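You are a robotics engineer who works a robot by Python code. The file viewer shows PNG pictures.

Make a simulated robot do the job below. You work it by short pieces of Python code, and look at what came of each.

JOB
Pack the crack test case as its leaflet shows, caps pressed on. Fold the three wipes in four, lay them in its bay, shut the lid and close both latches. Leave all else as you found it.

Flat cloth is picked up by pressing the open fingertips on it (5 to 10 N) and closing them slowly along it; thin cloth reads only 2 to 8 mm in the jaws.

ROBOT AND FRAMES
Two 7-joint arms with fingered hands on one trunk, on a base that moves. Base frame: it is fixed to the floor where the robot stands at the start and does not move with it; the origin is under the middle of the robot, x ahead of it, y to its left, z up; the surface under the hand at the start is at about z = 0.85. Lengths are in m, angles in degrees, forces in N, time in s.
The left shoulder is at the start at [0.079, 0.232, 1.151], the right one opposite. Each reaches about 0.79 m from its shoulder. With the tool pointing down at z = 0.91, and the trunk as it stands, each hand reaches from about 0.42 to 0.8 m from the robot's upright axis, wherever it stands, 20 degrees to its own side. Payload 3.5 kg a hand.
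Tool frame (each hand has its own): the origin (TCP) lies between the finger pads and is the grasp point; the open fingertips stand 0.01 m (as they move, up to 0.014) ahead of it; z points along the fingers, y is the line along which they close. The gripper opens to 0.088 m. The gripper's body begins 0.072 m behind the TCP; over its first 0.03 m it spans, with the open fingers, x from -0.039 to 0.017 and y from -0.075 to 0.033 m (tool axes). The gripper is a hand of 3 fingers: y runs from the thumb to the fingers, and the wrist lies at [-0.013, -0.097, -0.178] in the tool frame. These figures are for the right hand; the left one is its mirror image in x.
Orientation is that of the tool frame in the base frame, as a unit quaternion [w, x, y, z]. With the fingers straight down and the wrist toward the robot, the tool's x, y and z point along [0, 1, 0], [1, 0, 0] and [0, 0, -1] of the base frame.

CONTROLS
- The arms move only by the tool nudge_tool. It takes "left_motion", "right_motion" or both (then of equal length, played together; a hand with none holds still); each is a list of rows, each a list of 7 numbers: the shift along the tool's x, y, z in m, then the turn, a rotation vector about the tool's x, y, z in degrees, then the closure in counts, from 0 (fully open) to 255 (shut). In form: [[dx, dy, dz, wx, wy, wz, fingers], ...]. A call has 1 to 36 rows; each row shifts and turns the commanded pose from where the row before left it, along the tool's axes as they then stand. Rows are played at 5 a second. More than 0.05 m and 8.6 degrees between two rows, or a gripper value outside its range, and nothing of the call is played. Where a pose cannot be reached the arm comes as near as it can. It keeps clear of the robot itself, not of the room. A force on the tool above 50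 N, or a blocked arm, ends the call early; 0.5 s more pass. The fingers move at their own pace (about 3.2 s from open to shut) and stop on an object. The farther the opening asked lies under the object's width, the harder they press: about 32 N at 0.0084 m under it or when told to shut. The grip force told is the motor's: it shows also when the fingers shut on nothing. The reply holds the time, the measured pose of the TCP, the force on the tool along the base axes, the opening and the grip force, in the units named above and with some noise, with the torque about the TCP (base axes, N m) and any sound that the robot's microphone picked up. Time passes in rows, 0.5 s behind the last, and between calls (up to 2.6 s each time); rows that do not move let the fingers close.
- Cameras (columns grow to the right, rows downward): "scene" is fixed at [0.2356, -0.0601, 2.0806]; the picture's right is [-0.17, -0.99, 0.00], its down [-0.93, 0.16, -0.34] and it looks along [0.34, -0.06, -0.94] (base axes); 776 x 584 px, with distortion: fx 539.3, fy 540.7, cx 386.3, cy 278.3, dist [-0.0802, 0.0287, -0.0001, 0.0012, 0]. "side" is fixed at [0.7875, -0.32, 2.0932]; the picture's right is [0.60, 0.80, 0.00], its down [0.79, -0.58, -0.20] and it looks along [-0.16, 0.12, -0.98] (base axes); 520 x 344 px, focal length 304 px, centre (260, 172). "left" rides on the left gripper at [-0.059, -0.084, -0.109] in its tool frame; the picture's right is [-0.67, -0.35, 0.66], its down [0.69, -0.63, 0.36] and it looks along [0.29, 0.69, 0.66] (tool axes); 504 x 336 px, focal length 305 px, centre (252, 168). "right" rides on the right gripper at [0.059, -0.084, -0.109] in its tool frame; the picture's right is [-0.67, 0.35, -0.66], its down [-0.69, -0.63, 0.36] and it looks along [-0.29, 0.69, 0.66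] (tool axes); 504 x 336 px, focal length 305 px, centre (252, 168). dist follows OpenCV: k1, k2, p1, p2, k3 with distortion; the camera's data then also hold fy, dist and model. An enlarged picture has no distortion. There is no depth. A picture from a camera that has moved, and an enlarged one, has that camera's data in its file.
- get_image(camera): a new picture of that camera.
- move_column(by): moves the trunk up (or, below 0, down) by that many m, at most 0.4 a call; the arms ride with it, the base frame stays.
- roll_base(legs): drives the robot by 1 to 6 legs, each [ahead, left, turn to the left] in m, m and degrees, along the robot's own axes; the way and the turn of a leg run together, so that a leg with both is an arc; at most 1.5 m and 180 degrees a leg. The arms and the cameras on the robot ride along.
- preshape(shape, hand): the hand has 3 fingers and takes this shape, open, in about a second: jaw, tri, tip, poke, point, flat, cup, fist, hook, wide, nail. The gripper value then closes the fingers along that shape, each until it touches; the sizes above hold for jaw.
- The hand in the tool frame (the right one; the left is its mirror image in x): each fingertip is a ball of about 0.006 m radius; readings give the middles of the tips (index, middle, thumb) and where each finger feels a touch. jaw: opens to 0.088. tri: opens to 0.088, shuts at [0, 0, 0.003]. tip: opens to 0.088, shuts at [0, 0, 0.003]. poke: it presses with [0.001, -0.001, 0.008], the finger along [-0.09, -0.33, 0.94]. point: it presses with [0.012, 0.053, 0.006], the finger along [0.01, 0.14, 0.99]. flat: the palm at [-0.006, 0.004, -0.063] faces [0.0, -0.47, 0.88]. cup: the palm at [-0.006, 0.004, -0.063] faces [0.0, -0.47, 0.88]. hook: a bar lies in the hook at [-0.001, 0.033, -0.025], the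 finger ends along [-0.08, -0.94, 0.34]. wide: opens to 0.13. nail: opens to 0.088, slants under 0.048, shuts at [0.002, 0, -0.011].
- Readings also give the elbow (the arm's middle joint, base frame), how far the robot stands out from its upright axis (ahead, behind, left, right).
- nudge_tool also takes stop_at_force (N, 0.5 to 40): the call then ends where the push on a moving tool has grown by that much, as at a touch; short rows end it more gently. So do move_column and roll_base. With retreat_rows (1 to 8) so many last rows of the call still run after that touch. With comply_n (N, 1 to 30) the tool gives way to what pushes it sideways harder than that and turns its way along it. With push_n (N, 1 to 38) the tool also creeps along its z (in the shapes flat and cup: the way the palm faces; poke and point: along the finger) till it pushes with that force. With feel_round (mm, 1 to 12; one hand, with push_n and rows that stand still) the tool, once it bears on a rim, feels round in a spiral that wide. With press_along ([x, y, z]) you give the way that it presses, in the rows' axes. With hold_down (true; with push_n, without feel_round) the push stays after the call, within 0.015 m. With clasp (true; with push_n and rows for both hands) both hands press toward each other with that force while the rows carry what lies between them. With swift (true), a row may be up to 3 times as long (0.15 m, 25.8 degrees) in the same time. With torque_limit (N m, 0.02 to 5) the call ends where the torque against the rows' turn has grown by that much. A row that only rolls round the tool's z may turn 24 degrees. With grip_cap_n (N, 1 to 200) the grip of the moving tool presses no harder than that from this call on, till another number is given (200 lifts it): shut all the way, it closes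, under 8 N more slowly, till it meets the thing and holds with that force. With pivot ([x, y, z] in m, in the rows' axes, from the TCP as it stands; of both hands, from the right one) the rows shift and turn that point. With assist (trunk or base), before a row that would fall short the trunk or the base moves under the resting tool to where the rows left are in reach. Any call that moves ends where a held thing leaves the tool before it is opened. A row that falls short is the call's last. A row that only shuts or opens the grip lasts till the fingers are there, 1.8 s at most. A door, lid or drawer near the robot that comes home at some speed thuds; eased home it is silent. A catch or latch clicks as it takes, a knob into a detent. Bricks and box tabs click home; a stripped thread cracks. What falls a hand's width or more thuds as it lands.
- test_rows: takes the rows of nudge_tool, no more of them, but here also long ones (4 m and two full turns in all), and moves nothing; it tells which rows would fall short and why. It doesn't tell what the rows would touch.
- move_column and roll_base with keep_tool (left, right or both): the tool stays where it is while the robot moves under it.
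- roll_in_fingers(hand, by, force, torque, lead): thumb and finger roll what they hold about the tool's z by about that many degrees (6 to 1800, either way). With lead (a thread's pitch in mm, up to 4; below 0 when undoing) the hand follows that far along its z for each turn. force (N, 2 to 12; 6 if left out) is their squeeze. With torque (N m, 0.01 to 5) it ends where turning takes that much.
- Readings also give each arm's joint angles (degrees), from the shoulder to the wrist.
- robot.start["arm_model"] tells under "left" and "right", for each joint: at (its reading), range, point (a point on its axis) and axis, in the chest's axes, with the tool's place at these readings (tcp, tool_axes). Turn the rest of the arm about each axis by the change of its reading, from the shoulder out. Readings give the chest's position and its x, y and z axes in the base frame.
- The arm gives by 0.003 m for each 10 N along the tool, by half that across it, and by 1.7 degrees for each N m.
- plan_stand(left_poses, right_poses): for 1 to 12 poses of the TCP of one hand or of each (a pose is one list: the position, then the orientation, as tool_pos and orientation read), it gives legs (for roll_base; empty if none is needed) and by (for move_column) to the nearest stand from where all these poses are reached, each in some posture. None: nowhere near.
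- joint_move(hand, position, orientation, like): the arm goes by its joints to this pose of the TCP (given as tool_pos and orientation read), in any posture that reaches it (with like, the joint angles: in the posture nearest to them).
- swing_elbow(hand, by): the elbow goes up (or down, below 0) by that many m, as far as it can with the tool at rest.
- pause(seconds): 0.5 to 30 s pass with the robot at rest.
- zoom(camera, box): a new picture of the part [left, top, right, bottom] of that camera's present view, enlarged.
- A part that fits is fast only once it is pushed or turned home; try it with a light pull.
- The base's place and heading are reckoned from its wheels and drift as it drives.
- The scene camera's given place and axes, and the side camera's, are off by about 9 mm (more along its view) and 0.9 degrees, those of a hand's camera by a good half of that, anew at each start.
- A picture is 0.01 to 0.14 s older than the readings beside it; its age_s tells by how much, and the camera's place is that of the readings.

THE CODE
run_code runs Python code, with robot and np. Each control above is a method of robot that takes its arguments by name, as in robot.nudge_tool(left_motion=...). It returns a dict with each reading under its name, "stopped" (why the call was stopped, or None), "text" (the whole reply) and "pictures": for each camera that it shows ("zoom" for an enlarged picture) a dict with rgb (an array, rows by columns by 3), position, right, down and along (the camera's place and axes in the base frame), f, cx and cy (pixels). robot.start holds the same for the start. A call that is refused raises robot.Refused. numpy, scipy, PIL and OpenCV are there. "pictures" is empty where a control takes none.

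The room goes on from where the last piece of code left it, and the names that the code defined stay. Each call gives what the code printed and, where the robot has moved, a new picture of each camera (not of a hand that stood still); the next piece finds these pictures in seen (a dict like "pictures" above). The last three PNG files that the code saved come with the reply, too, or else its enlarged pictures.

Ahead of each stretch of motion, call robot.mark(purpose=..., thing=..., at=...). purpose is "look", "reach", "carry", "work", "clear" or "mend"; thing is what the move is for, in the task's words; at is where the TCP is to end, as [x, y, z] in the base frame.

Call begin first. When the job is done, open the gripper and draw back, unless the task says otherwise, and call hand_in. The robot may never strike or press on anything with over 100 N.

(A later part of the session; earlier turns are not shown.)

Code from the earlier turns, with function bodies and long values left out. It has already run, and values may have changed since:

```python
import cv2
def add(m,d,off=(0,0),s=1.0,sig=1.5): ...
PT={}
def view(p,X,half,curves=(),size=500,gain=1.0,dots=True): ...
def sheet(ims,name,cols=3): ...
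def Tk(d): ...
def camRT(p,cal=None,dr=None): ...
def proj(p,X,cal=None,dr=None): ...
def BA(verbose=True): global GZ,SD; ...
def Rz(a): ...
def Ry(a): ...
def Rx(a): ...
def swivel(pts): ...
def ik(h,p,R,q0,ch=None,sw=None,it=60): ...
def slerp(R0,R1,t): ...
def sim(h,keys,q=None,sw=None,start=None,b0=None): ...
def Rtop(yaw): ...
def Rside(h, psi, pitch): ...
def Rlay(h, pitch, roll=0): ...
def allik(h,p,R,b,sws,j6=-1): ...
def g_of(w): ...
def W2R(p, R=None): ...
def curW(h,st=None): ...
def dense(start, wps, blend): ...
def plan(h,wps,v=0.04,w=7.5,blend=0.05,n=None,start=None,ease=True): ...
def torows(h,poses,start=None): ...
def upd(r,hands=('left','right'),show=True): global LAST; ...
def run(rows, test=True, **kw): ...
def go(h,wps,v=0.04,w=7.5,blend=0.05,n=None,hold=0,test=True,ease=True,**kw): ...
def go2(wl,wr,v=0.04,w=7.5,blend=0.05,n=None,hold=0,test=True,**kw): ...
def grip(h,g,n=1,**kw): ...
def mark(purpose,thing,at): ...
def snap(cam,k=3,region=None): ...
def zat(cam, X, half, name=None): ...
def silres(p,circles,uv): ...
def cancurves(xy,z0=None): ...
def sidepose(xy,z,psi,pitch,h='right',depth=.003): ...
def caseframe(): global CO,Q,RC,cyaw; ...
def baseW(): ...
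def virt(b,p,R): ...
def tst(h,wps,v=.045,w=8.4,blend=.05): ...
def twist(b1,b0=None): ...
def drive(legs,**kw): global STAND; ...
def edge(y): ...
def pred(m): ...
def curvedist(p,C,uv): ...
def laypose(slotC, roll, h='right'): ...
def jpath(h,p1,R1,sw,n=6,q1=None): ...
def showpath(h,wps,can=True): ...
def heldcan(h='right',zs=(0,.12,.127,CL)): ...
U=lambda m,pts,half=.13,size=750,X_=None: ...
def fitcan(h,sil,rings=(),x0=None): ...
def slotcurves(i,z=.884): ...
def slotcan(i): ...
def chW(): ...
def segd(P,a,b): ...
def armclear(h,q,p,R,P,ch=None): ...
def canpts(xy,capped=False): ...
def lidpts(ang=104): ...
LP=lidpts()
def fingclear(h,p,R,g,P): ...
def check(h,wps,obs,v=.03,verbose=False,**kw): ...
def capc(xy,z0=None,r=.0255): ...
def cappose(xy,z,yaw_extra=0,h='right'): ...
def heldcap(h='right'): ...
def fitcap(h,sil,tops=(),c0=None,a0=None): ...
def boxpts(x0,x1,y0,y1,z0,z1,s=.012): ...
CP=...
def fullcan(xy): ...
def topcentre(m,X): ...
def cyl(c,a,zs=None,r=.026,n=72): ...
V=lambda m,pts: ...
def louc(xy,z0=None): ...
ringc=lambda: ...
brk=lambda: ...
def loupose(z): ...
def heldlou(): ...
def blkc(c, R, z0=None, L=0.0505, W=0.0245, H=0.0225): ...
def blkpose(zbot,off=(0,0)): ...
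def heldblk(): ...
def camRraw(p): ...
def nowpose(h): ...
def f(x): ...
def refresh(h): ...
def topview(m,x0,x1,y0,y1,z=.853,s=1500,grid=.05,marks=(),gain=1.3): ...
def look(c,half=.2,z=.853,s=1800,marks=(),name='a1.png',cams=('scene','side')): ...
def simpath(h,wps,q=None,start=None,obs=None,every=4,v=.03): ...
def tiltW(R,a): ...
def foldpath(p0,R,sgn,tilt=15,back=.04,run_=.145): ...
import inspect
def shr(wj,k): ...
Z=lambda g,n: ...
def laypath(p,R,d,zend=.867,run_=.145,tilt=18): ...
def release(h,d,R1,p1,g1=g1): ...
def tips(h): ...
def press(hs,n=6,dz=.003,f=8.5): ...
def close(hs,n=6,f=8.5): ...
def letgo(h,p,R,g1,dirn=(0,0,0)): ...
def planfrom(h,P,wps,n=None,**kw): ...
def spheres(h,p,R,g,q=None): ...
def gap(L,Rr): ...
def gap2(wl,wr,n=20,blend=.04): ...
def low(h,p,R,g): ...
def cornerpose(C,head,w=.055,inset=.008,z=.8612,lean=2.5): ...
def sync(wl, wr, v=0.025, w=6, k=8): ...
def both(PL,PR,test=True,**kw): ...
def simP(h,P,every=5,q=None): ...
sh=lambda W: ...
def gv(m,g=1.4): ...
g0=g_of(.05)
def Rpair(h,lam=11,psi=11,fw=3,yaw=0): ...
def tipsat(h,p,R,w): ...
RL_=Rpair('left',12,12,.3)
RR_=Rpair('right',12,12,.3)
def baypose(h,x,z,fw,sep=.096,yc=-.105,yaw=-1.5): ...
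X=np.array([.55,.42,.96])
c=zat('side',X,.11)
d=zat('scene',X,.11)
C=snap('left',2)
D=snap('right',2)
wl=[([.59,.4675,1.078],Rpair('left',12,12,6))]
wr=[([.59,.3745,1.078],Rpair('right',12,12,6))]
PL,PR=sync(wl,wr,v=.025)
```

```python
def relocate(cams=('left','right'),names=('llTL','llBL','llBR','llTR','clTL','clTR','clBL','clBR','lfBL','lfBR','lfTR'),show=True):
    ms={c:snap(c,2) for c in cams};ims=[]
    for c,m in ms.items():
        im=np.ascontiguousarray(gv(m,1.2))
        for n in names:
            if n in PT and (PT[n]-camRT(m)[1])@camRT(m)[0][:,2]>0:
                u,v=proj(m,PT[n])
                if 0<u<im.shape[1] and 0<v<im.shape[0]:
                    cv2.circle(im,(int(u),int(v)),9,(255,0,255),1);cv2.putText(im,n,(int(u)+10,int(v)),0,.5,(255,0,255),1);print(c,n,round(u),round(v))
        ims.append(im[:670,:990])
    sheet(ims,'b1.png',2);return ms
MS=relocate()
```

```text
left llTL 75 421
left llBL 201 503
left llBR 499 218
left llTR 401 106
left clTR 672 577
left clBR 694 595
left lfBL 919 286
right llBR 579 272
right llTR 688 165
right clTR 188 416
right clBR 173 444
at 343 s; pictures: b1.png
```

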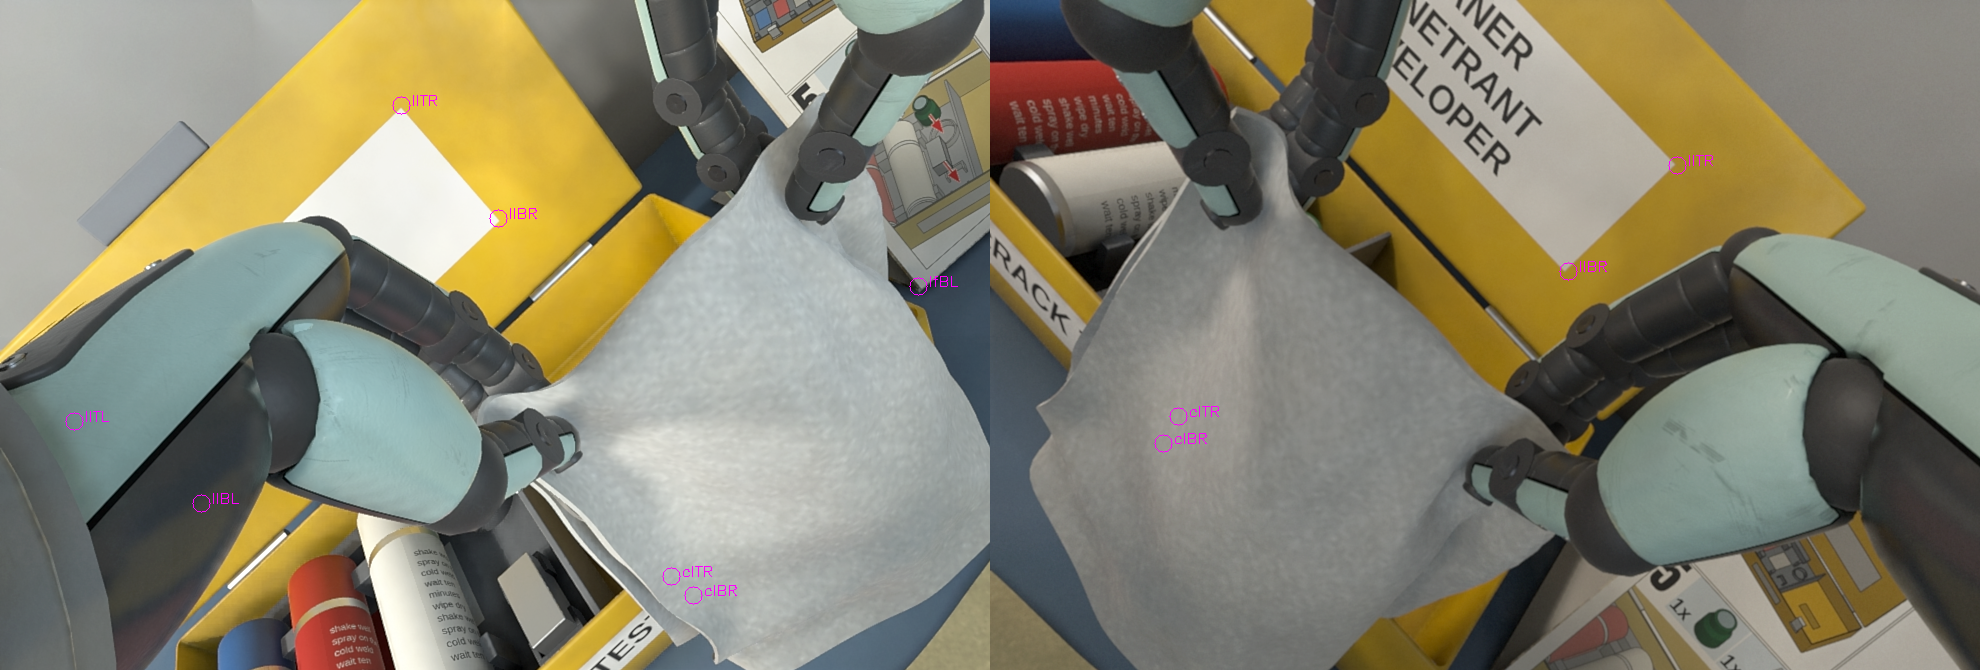

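```python
def baywps(h,dz=0,yc=-.103,xe=.787,sep=.093):
    K=[(.80,1.075,12),(.86,1.04+dz,19),(.895,1.005+dz,22),(.887,.984+dz,22),(xe+.013,.903+dz,17),(xe,.890+dz,15)]
    return [baypose(h,x,z,fw,sep=sep,yc=yc) for x,z,fw in K]
def clr(h,P,obs):
    out={}
    for n,O in obs.items():
        best=(9,)
        for i,(p,R,g) in enumerate(P):
            A,na=spheres(h,p,R,g);D=np.linalg.norm(A[:,None,:3]-O[None],axis=2).min(1)-A[:,3];k=D.argmin()
            if D[k]<best[0]: best=(round(float(D[k]),3),na[k],i)
        out[n]=best
    return out
PL,PR=sync(baywps('left'),baywps('right'),v=.022);print(len(PL),min(gap(x,y) for x,y in zip(PL,PR)))
OB=dict(case=CP,lid=LP)
print(len(CP),clr('left',PL,OB),clr('right',PR,OB))
for h,P in(('left',PL),('right',PR)): print(clr(h,[(P[-1][0]+[0,0,.004],P[-1][1],g_of(.03))],OB));simP(h,P,4)
print(robot.test_rows(left_motion=torows('left',PL),right_motion=torows('right',PR))['text'].split('\n')[0])
```

```text
21 (0.016, 'cam', 'cam')
402 {'case': (0.018, 't', 20), 'lid': (0.047, 'f', 12)} {'case': (0.018, 't', 20), 'lid': (0.047, 'f', 12)}
{'case': (0.012, 't', 0), 'lid': (0.108, 'f', 0)}
l 3 [ 0.735 -0.049  1.076] [ 90.  45. -55.  93.  80. -82.  81.] e0.000 elb [0.48 0.26 1.15]
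l 7 [ 0.818 -0.056  1.065] [ 90.  35. -54.  70.  72. -68.  62.] e0.000 elb [0.49 0.21 1.14]
l 11 [ 0.886 -0.057  1.014] [ 89.  25. -56.  48.  62. -46.  46.] e0.000 elb [0.5  0.17 1.11]
l 15 [ 0.851 -0.057  0.949] [ 80.  29. -57.  62.  51. -47.  59.] e0.000 elb [0.49 0.2  1.07]
l 19 [ 0.793 -0.057  0.894] [ 71.  32. -58.  77.  46. -54.  70.] e0.000 elb [0.47 0.23 1.03]
l 20 [ 0.788 -0.057  0.89 ] [ 71.  32. -58.  78.  46. -55.  70.] e0.000 elb [0.47 0.23 1.03]
{'case': (0.012, 't', 0), 'lid': (0.108, 'f', 0)}
r 3 [ 0.735 -0.143  1.077] [  72.   31.  -25.   95.   73. -107.   75.] e0.000 elb [ 0.48 -0.39  1.05]
r 7 [ 0.816 -0.149  1.065] [ 76.  27. -25.  76.  60. -87.  57.] e0.000 elb [ 0.49 -0.37  1.06]
r 11 [ 0.883 -0.149  1.014] [ 77.  23. -28.  57.  48. -60.  42.] e0.000 elb [ 0.49 -0.35  1.06]
r 15 [ 0.848 -0.149  0.949] [ 66.  23. -30.  68.  42. -60.  48.] e0.000 elb [ 0.47 -0.37  1.01]
r 19 [ 0.79  -0.149  0.894] [ 55.  24. -31.  82.  40. -67.  55.] e0.000 elb [ 0.44 -0.39  0.96]
r 20 [ 0.786 -0.149  0.89 ] [ 55.  24. -31.  83.  41. -68.  55.] e0.000 elb [ 0.43 -0.39  0.96]
every row is in reach
at 343 s; pictures: scene, side
```

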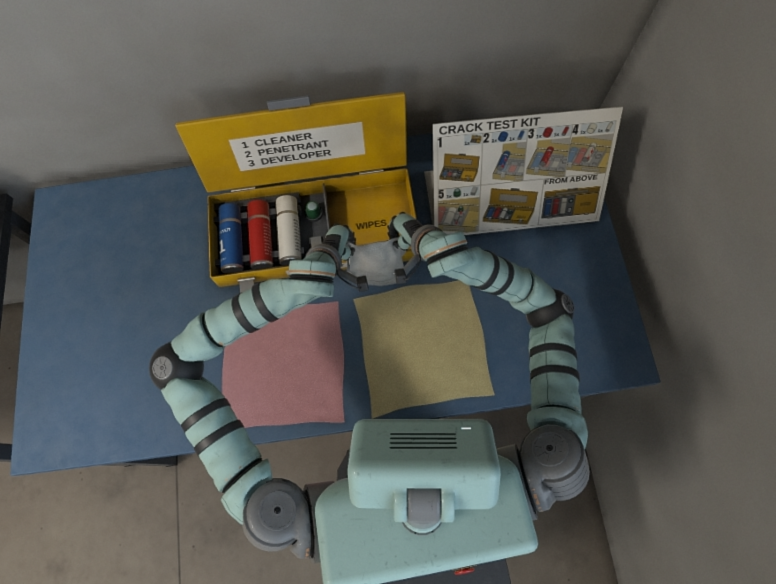

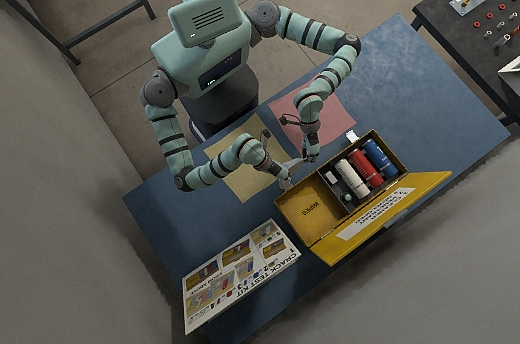

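```python
PL,PR=sync(baywps('left',xe=.784),baywps('right',xe=.784),v=.022)
r=both(PL,PR)
ms=look((0.83,-0.105),0.14,z=.865,s=3000,name='b1.png')
C=snap('left',2);D=snap('right',2);sheet([gv(C,1.1)[:670,:960],gv(D)[:670,:960]],'b2.png',2)
```

```text
t 347.8 stopped: None
  left pos [ 0.7852 -0.058   0.8895] F [1.3, -2.8, 3.7] M [0.51, 0.36, 0.14] open 0.0013 grip 30.9 q [69.5, 32.7, -56.6, 79.6, 46.0, -56.3, 70.3] elb [0.462, 0.226, 1.029]
  right pos [ 0.7824 -0.1509  0.8903] F [-0.7, -1.2, 0.3] M [0.26, -0.13, 0.08] open 0.0036 grip 32.4 q [54.2, 24.6, -30.5, 84.7, 40.6, -69.4, 56.7] elb [0.421, -0.398, 0.956]
  >> left joints allow a turn about the tool's z of: [20.0, -100.0] | right joints allow a turn about the tool's z of: [110.0, -90.0]
at 348 s; pictures: scene, right, left, side, b1.png, b2.png
```

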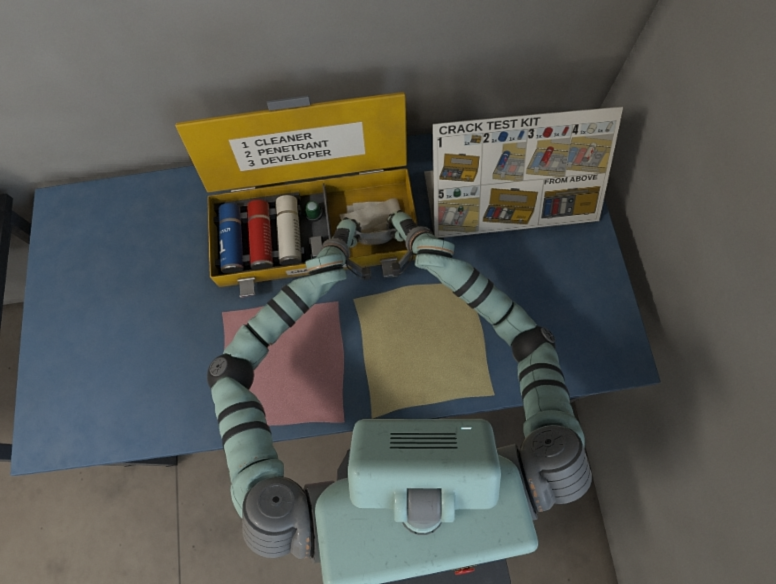

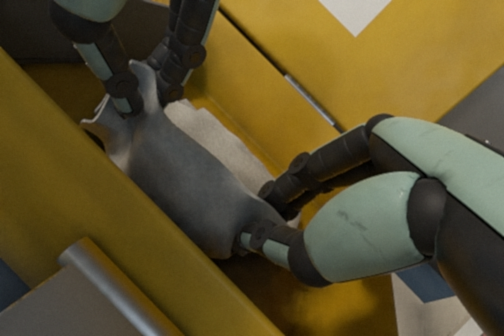

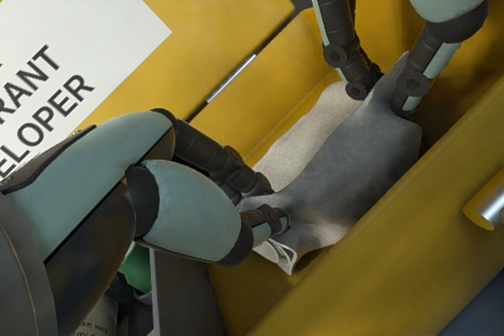

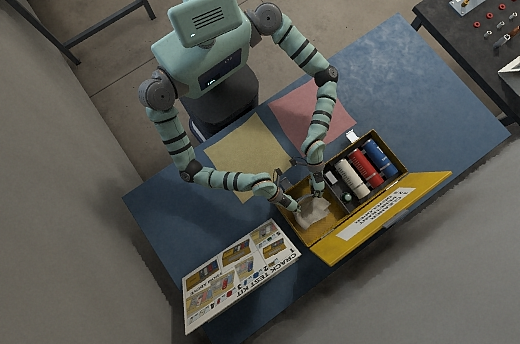

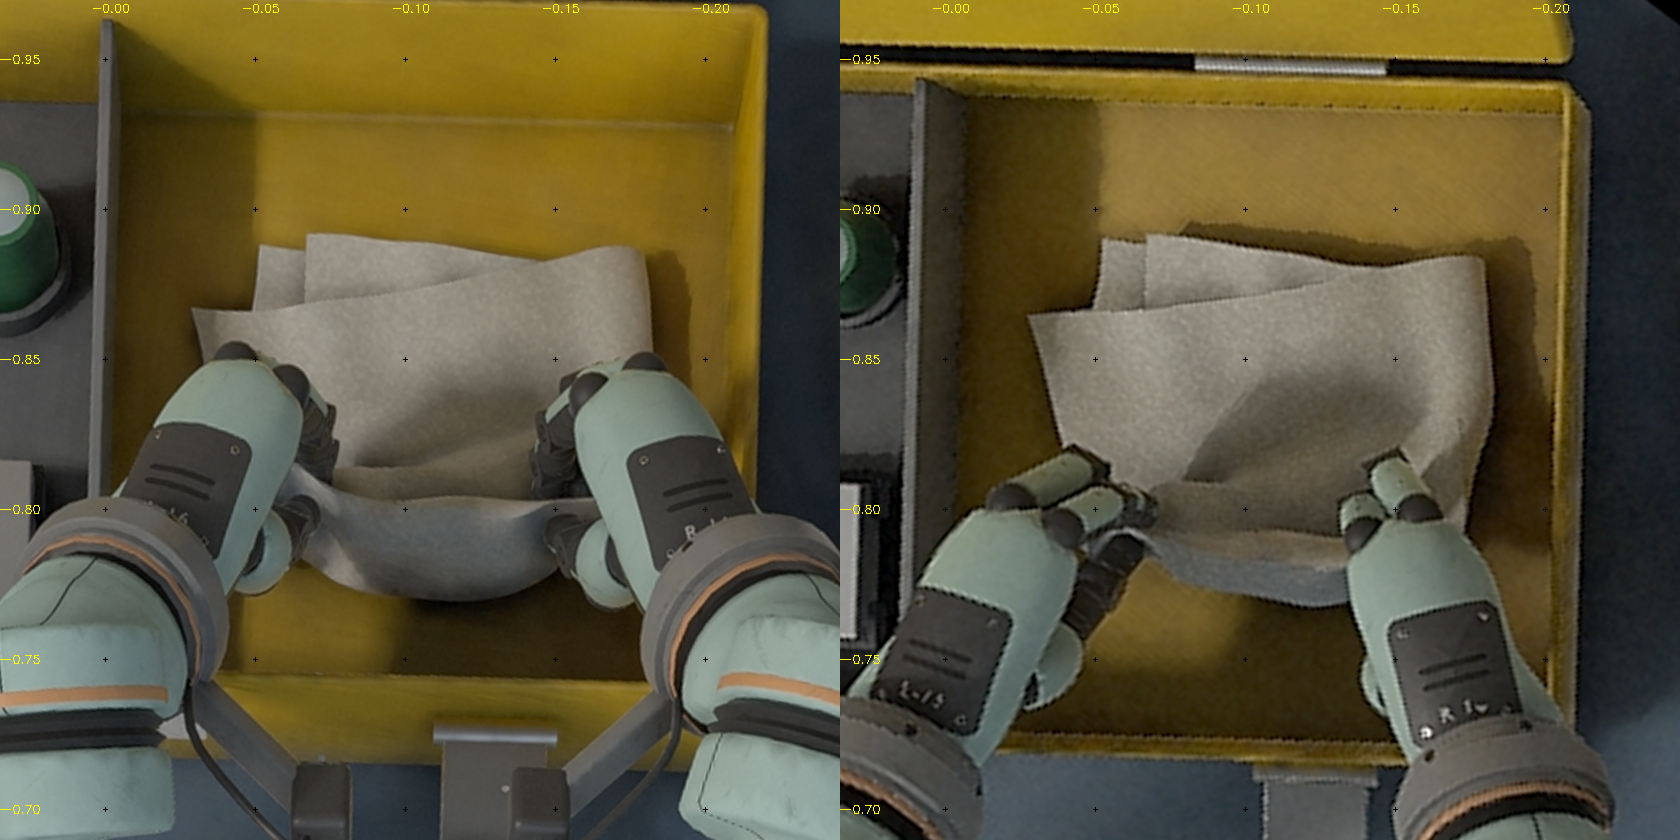

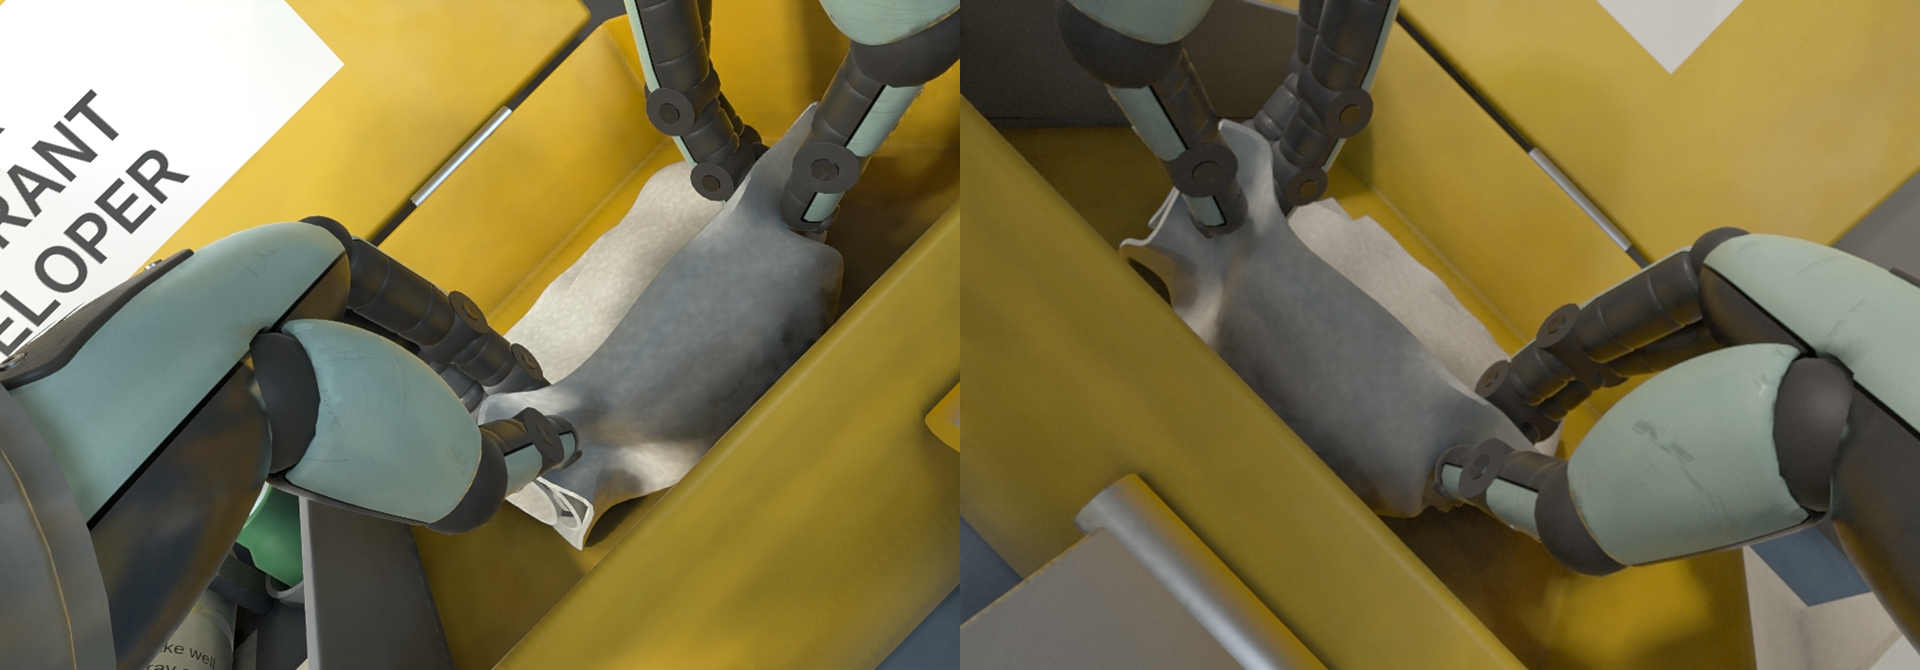

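```python
mark('clear','white wipe',[.66,-.22,1.03])
def bayrelease(g1=g_of(.026)):
    out=[]
    for h,s in(('left',1),('right',-1)):
        p,R=curW(h);p=p+[0,0,-.004]
        P=[(p,R,240),(p,R,222),(p+[0,0,.001],R,204),(p+[0,0,.002],R,186),(p+[0,0,.004],R,g1),(p+[0,0,.010],R,g1),(p+[0,0,.022],R,g1),(p+[0,0,.042],R,g1)]
        out.append(planfrom(h,P,[(p+[-.005,s*.005,.10],R),([.66,-.105+s*.14,1.04],Rtop(-s*15),g0)],n=8,blend=.05))
    return out
PL,PR=bayrelease();print(clr('left',PL,OB),clr('right',PR,OB),min(gap(x,y) for x,y in zip(PL,PR)))
r=both(PL,PR)
ms=look((0.83,-0.105),0.13,z=.865,s=3400,name='b1.png')
C=zat('left',[.83,-.105,.87],.1);D=zat('right',[.83,-.105,.87],.1);sheet([cv2.resize(gv(x,1.2),None,fx=1.8,fy=1.8) for x in(C,D)],'b2.png',2)
```

```text
{'case': (0.009, 't', 4), 'lid': (0.111, 'f', 3)} {'case': (0.009, 't', 3), 'lid': (0.112, 'f', 4)} (0.017, 'cam', 'cam')
t 352.5 stopped: None
  left pos [0.6604 0.0347 1.04  ] F [-0.1, -2.6, -1.3] M [0.21, -0.03, 0.13] open 0.0489 grip 0.1 q [84.8, 58.5, -53.9, 110.3, 94.4, -96.2, 83.2] elb [0.441, 0.319, 1.154]
  right pos [ 0.6604 -0.2453  1.0401] F [-1.4, -1.1, 0.8] M [0.15, -0.09, -0.03] open 0.0486 grip 0.1 q [64.7, 46.6, -23.6, 111.5, 96.2, -124.2, 82.0] elb [0.433, -0.487, 1.053]
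  >> left joints allow a turn about the tool's z of: [110.0, -100.0] | right joints allow a turn about the tool's z of: [110.0, -110.0]
at 352 s; pictures: scene, right, left, side, b1.png, b2.png
```

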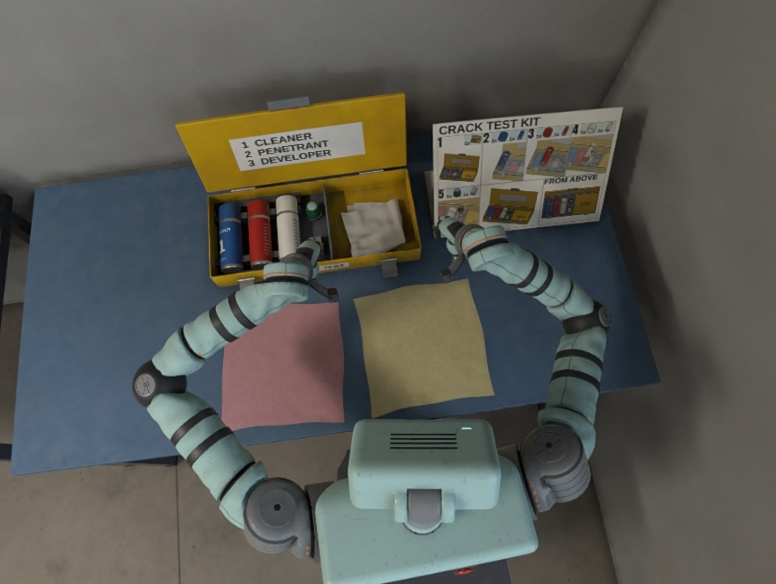

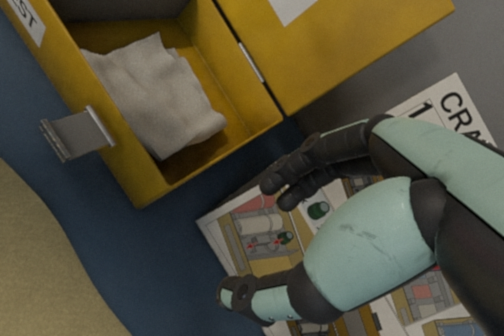

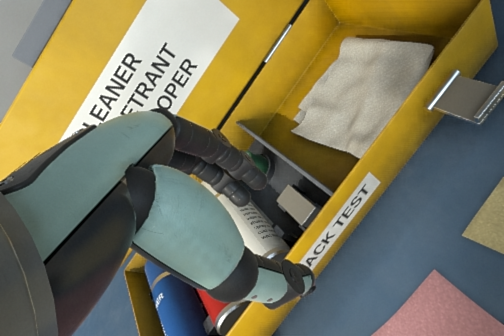

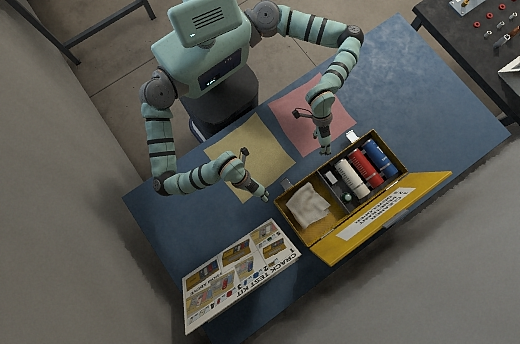

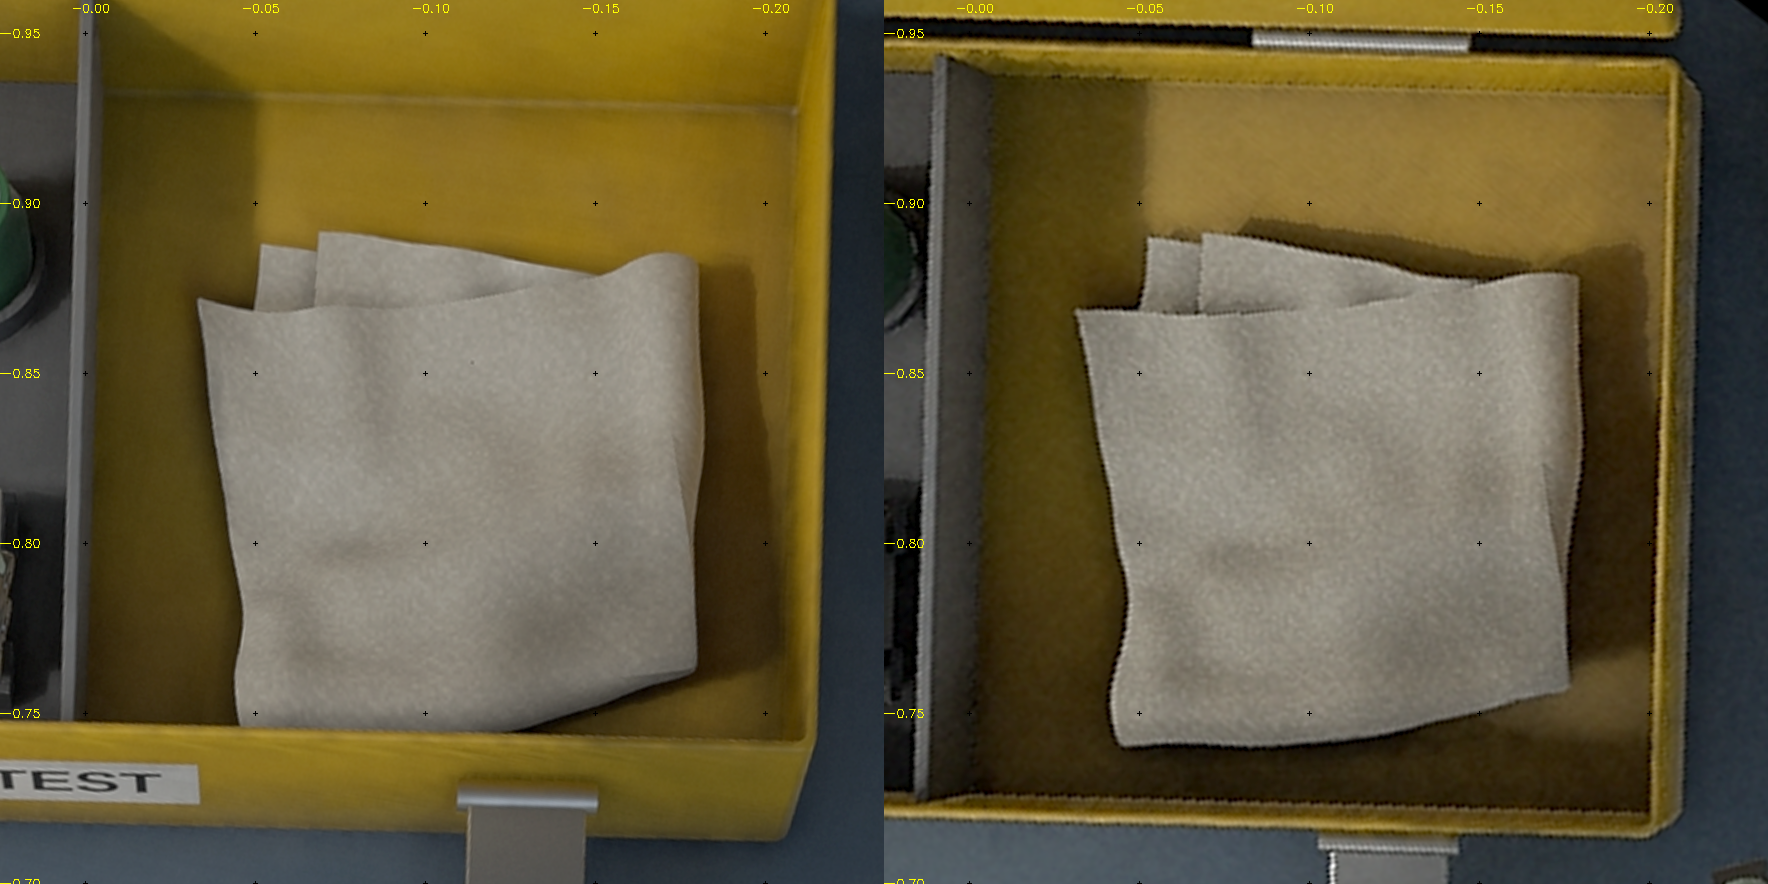

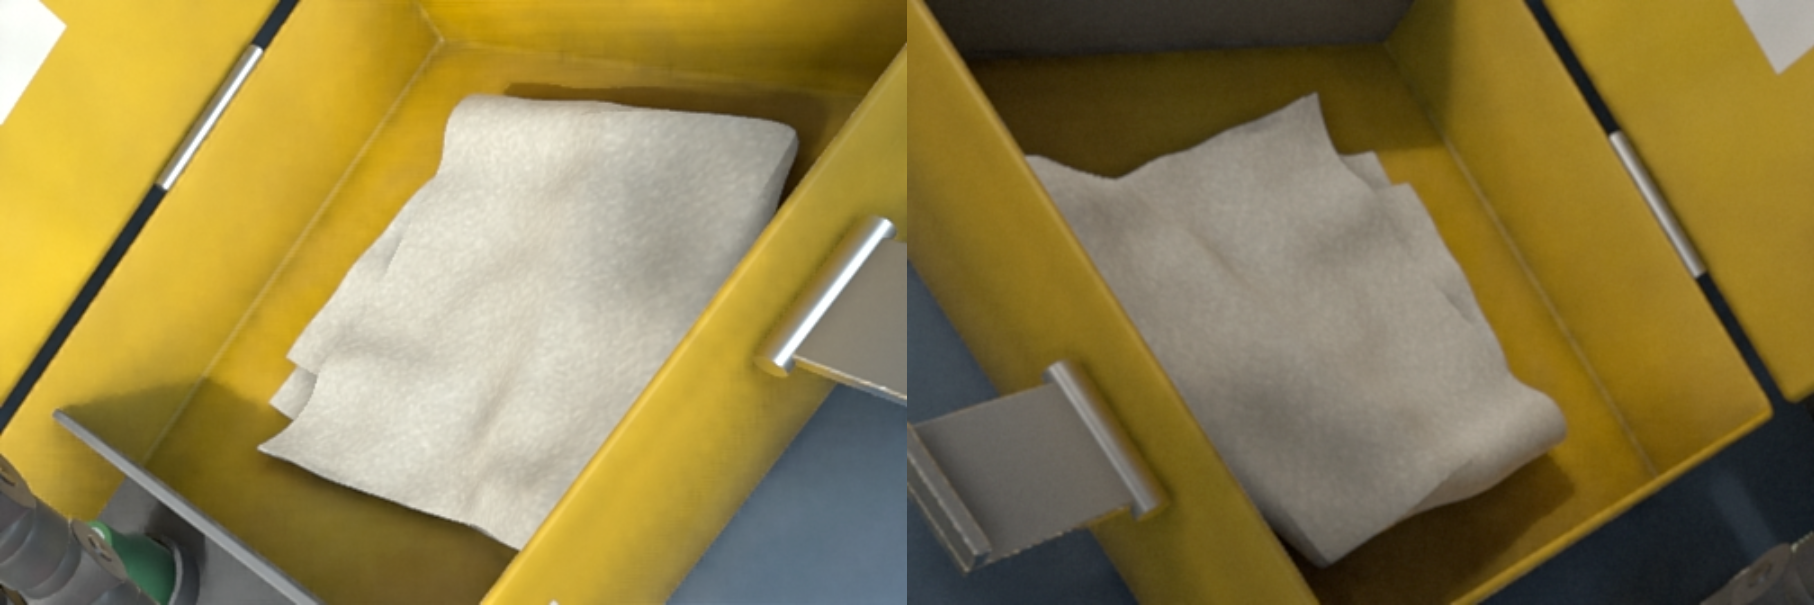

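```python
yN=np.array([.400,-.173,.8615]);yF=np.array([.632,-.173,.8615])
ms=look((0.53,-0.17),0.19,s=2400,marks=[yN,yF],name='b1.png')
RyL=Rz(-90)@Ry(-1)@Rtop(0);RyR=Rz(90)@Ry(-1)@Rtop(0)
def mfold(p0,R,sgn,back=.05,run_=.135,tilt=15,dx=0):
    T=lambda a:Rx(-sgn*a)@R;d=np.array([0,sgn,0.]);p0=np.array(p0)+[dx,0,0]
    return [(p0-d*back*.25+[0,0,.045],R),(p0-d*back+[0,0,.135],R)],[(p0+d*(-back+.025)+[0,0,.122],T(5)),(p0+d*(-back+run_-.018)+[0,0,.04],T(tilt)),(p0+d*(-back+run_)+[0,0,.028],T(tilt))]
wl=[([.50,-.09,.99],Rtop(-55),g0),(yN+[0,0,.05],RyL,g0),(yN+[0,0,.004],RyL,g0)]
wr=[([.64,-.22,.99],Rtop(58),g0),(yF+[0,0,.06],RyR,g0),(yF+[0,0,.004],RyR,g0)]
u,d_=mfold(yN,RyL,1);u2,d2=mfold(yF,RyR,1)
PL,PR=sync(wl+u+d_,wr+u2+d2,v=.04,w=7.5);print(len(PL),min(gap(x,y) for x,y in zip(PL,PR)),clr('right',PR,OB))
simP('left',PL,3);simP('right',PR,3)
print(robot.test_rows(left_motion=torows('left',PL),right_motion=torows('right',PR))['text'].split('\n')[0])
```

```text
22 (0.107, 'f', 'f') {'case': (0.019, 'f', 12), 'lid': (0.247, 'f', 0)}
l 2 [ 0.605 -0.008  1.023] [ 82.  56. -54. 119.  94. -93.  79.] e0.000 elb [0.45 0.32 1.14]
l 5 [ 0.523 -0.072  0.997] [ 80.  49. -55. 129.  92. -90.  72.] e0.000 elb [0.46 0.29 1.11]
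l 8 [ 0.454 -0.128  0.954] [ 76.  37. -59. 131.  87. -86.  58.] e0.000 elb [0.47 0.25 1.06]
l 11 [ 0.403 -0.171  0.896] [ 69.  27. -66. 126.  81. -81.  40.] e0.000 elb [0.46 0.21 1.01]
l 14 [ 0.4   -0.199  0.939] [ 77.  22. -63. 123.  88. -83.  45.] e0.000 elb [0.48 0.17 1.04]
l 17 [ 0.4   -0.178  0.965] [ 72.  28. -57. 130.  87. -80.  42.] e0.000 elb [0.47 0.21 1.03]
l 20 [ 0.4   -0.097  0.896] [ 47.  45. -53. 138.  80. -65.  15.] e0.000 elb [0.38 0.32 0.97]
l 21 [ 0.4   -0.088  0.89 ] [ 45.  47. -53. 138.  80. -63.  12.] e0.000 elb [0.37 0.33 0.97]
r 2 [ 0.653 -0.237  1.023] [  59.   43.  -19.  110.   96. -119.   62.] e0.000 elb [ 0.44 -0.47  1.02]
r 5 [ 0.643 -0.223  0.997] [  55.   39.  -15.  107.  103. -115.   37.] e0.000 elb [ 0.43 -0.46  1.  ]
r 8 [ 0.636 -0.199  0.959] [  53.   32.  -15.  100.  109. -116.   15.] e0.000 elb [ 0.43 -0.44  0.97]
r 11 [ 0.632 -0.174  0.902] [  51.   25.  -16.   91.  110. -118.   -5.] e0.000 elb [ 0.42 -0.4   0.95]
r 14 [ 0.632 -0.199  0.939] [  54.   31.  -15.   92.  119. -121.   -1.] e0.000 elb [ 0.43 -0.43  0.97]
r 17 [ 0.632 -0.178  0.965] [  62.   31.  -22.   92.  120. -124.    7.] e0.000 elb [ 0.46 -0.42  1.01]
r 20 [ 0.632 -0.097  0.896] [  64.   17.  -30.   82.  102. -121.    6.] e0.000 elb [ 0.46 -0.34  0.98]
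r 21 [ 0.632 -0.088  0.89 ] [  64.   16.  -31.   81.  100. -120.    5.] e0.000 elb [ 0.46 -0.33  0.98]
every row is in reach
at 352 s; pictures: scene, side, b1.png
```

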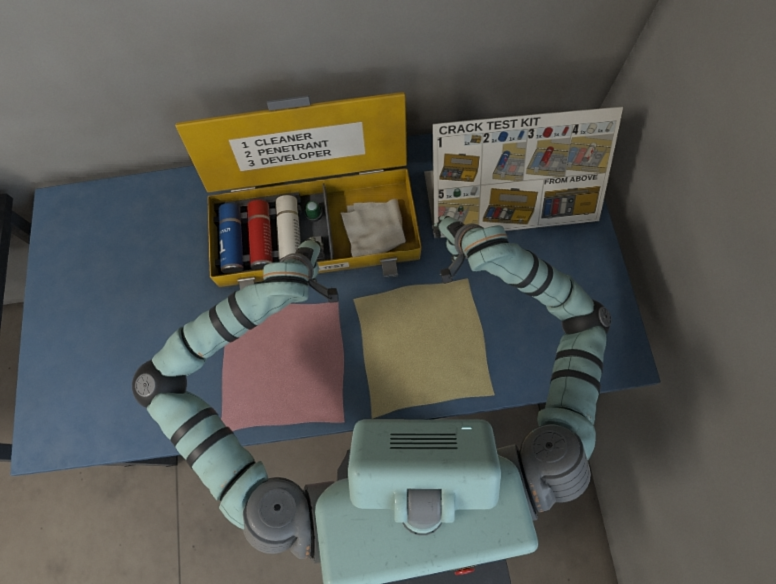

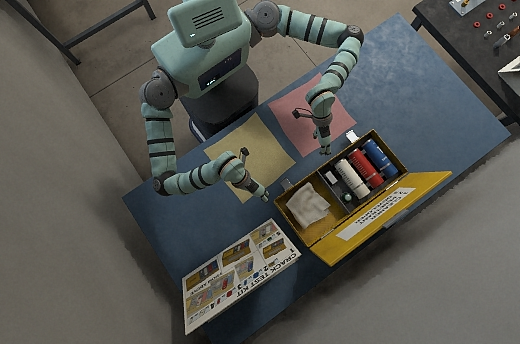

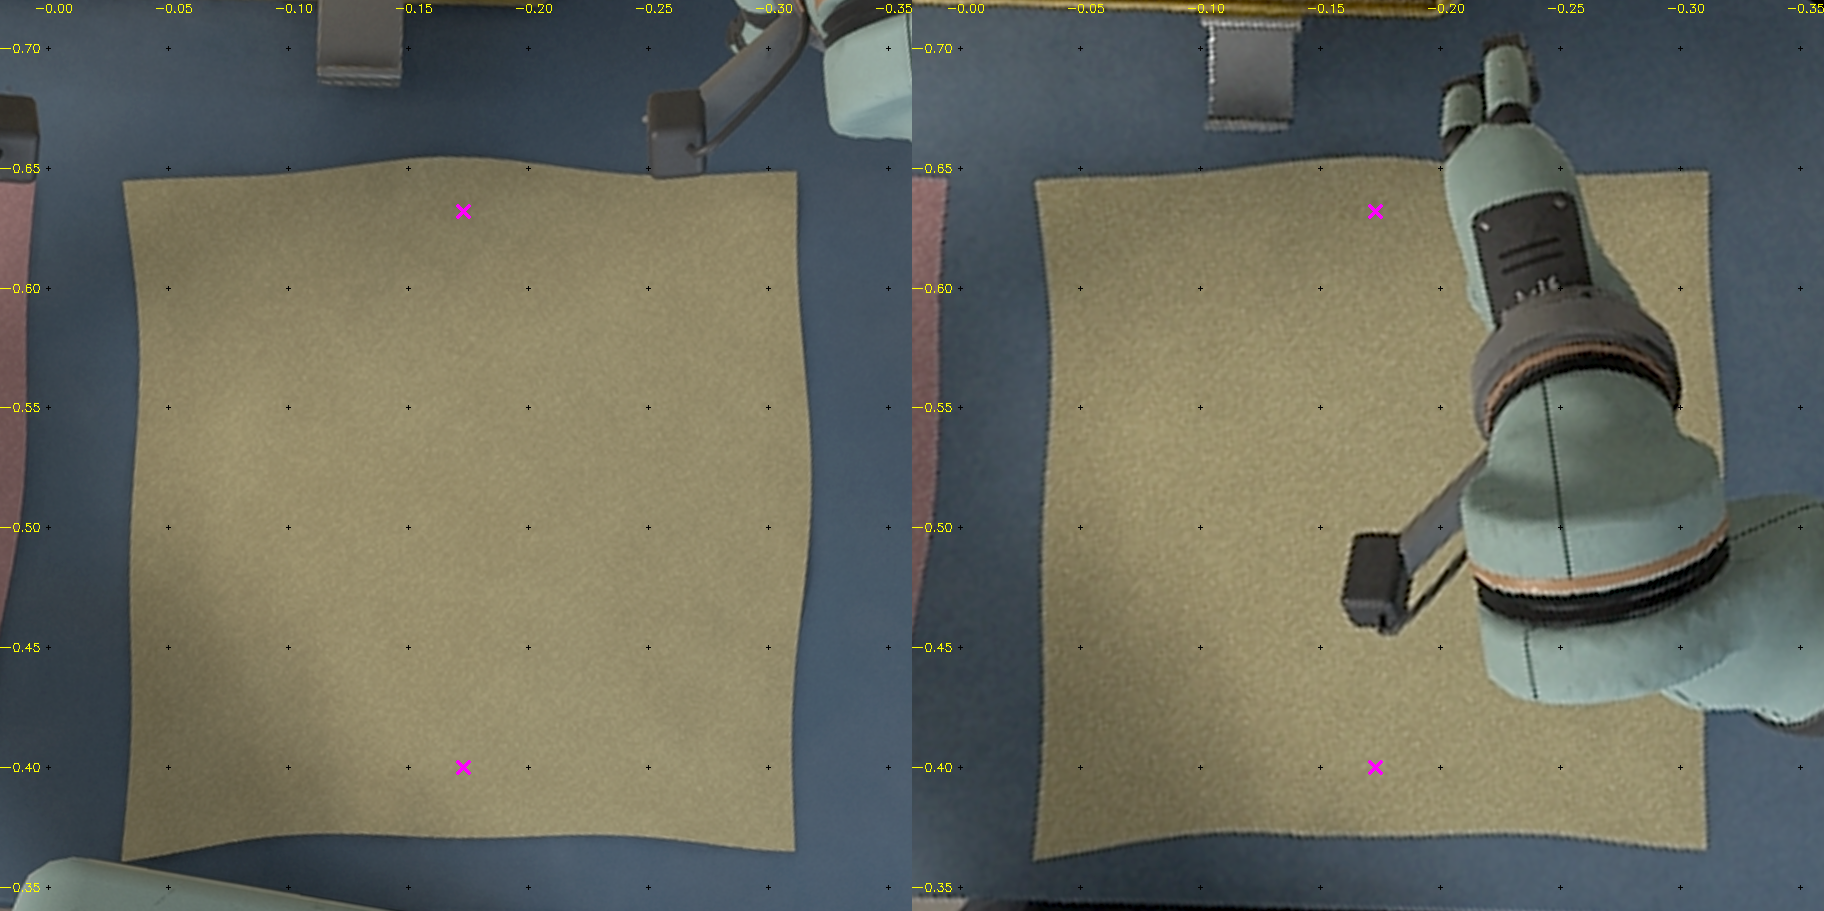

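```python
yN=np.array([.397,-.176,.8615]);yF=np.array([.629,-.176,.8615])
mark('reach','yellow wipe',yF)
r=robot.swing_elbow(hand='right',by=.05);upd(r,['right'])
wl=[([.50,-.09,.99],Rtop(-55),g0),(yN+[0,0,.05],RyL,g0),(yN+[0,0,.004],RyL,g0)]
wr=[([.64,-.22,.99],Rtop(58),g0),(yF+[0,0,.06],RyR,g0),(yF+[0,0,.004],RyR,g0)]
PL,PR=sync(wl,wr,v=.035,w=7.5);r=both(PL,PR)
mark('work','yellow wipe',yF+[0,.085,.028])
r=press(['left','right'],n=6,dz=.003,f=9);print(tips('left'),tips('right'))
r=close(['left','right'],n=10,f=9)
ms=look((0.52,-0.17),0.18,s=2500,name='b1.png')
```

```text
t 353.4 stopped: None
  right pos [ 0.6606 -0.245   1.0399] F [-1.5, -0.9, 0.4] M [0.25, -0.14, -0.04] open 0.0486 grip 0.0 q [71.6, 56.9, -36.3, 111.9, 96.2, -108.8, 80.4] elb [0.426, -0.515, 1.103]
t 357.1 stopped: None
  left pos [ 0.3964 -0.1765  0.8656] F [0.2, 1.0, 1.8] M [0.11, -0.09, 0.03] open 0.0499 grip 0.1 q [65.4, 25.5, -68.9, 124.6, 76.6, -78.9, 37.9] elb [0.45, 0.196, 0.991]
  right pos [ 0.6282 -0.1758  0.866 ] F [0.3, -0.5, 0.7] M [0.17, -0.04, 0.01] open 0.0486 grip 0.0 q [52.0, 34.9, -30.1, 90.6, 109.7, -98.1, -14.5] elb [0.409, -0.451, 0.97]
  >> left joints allow a turn about the tool's z of: [270.0, -70.0] | right joints allow a turn about the tool's z of: [120.0, -220.0]
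t 358.8 stopped: None
  left pos [ 0.3955 -0.1762  0.8605] F [0.2, -0.9, 8.6] M [0.45, -0.14, 0.05] open 0.0507 grip 0.1 q [64.9, 25.4, -69.4, 124.1, 75.9, -78.5, 37.4] elb [0.449, 0.196, 0.989]
  right pos [ 0.6278 -0.1757  0.8622] F [1.1, 0.1, 10.4] M [-0.13, -0.15, 0.08] open 0.0512 grip 0.1 q [51.8, 34.7, -30.3, 90.1, 109.1, -97.8, -15.2] elb [0.408, -0.45, 0.968]
  >> left joints allow a turn about the tool's z of: [270.0, -70.0] | right joints allow a turn about the tool's z of: [120.0, -220.0]
['left_mean force: [0.39, -0.11, 6.23]', 'right_mean force: [0.36, 0.11, 8.79]']
[[ 0.3912 -0.2074  0.8566]
 [ 0.4041 -0.2069  0.8575]
 [ 0.396  -0.1438  0.8571]] [[ 0.6225 -0.1448  0.86  ]
 [ 0.6366 -0.1448  0.8576]
 [ 0.6279 -0.2069  0.8584]]
t 364.7 stopped: None
  left pos [ 0.396  -0.1767  0.8596] F [1.0, -1.3, 8.7] M [0.36, -0.36, 0.01] open 0.006 grip 32.5 q [64.6, 25.5, -69.4, 124.0, 75.6, -78.0, 36.8] elb [0.448, 0.197, 0.987]
  right pos [ 0.6273 -0.1754  0.8605] F [-3.2, -0.3, 10.3] M [0.06, -0.26, -0.08] open 0.0047 grip 31.9 q [51.5, 34.6, -30.2, 90.0, 109.1, -97.4, -15.7] elb [0.407, -0.45, 0.967]
  >> left joints allow a turn about the tool's z of: [270.0, -70.0] | right joints allow a turn about the tool's z of: [120.0, -220.0]
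['left_mean force: [0.18, -1.29, 8.71]', 'left_fingertips: [[-0.0046, 0.0093, 0.0017], [0.0092, 0.0048, 0.0013], [-0.0016, -0.0021, -0.0004]]', 'right_mean force: [-1.22, 0.11, 8.78]', 'right_fingertips: [[0.0062, 0.0049, 0.0021], [-0.0085, 0.0076, 0.0021], [-0.0022, 0.001, -0.0005]]']
at 365 s; pictures: scene, right, left, side, b1.png
```

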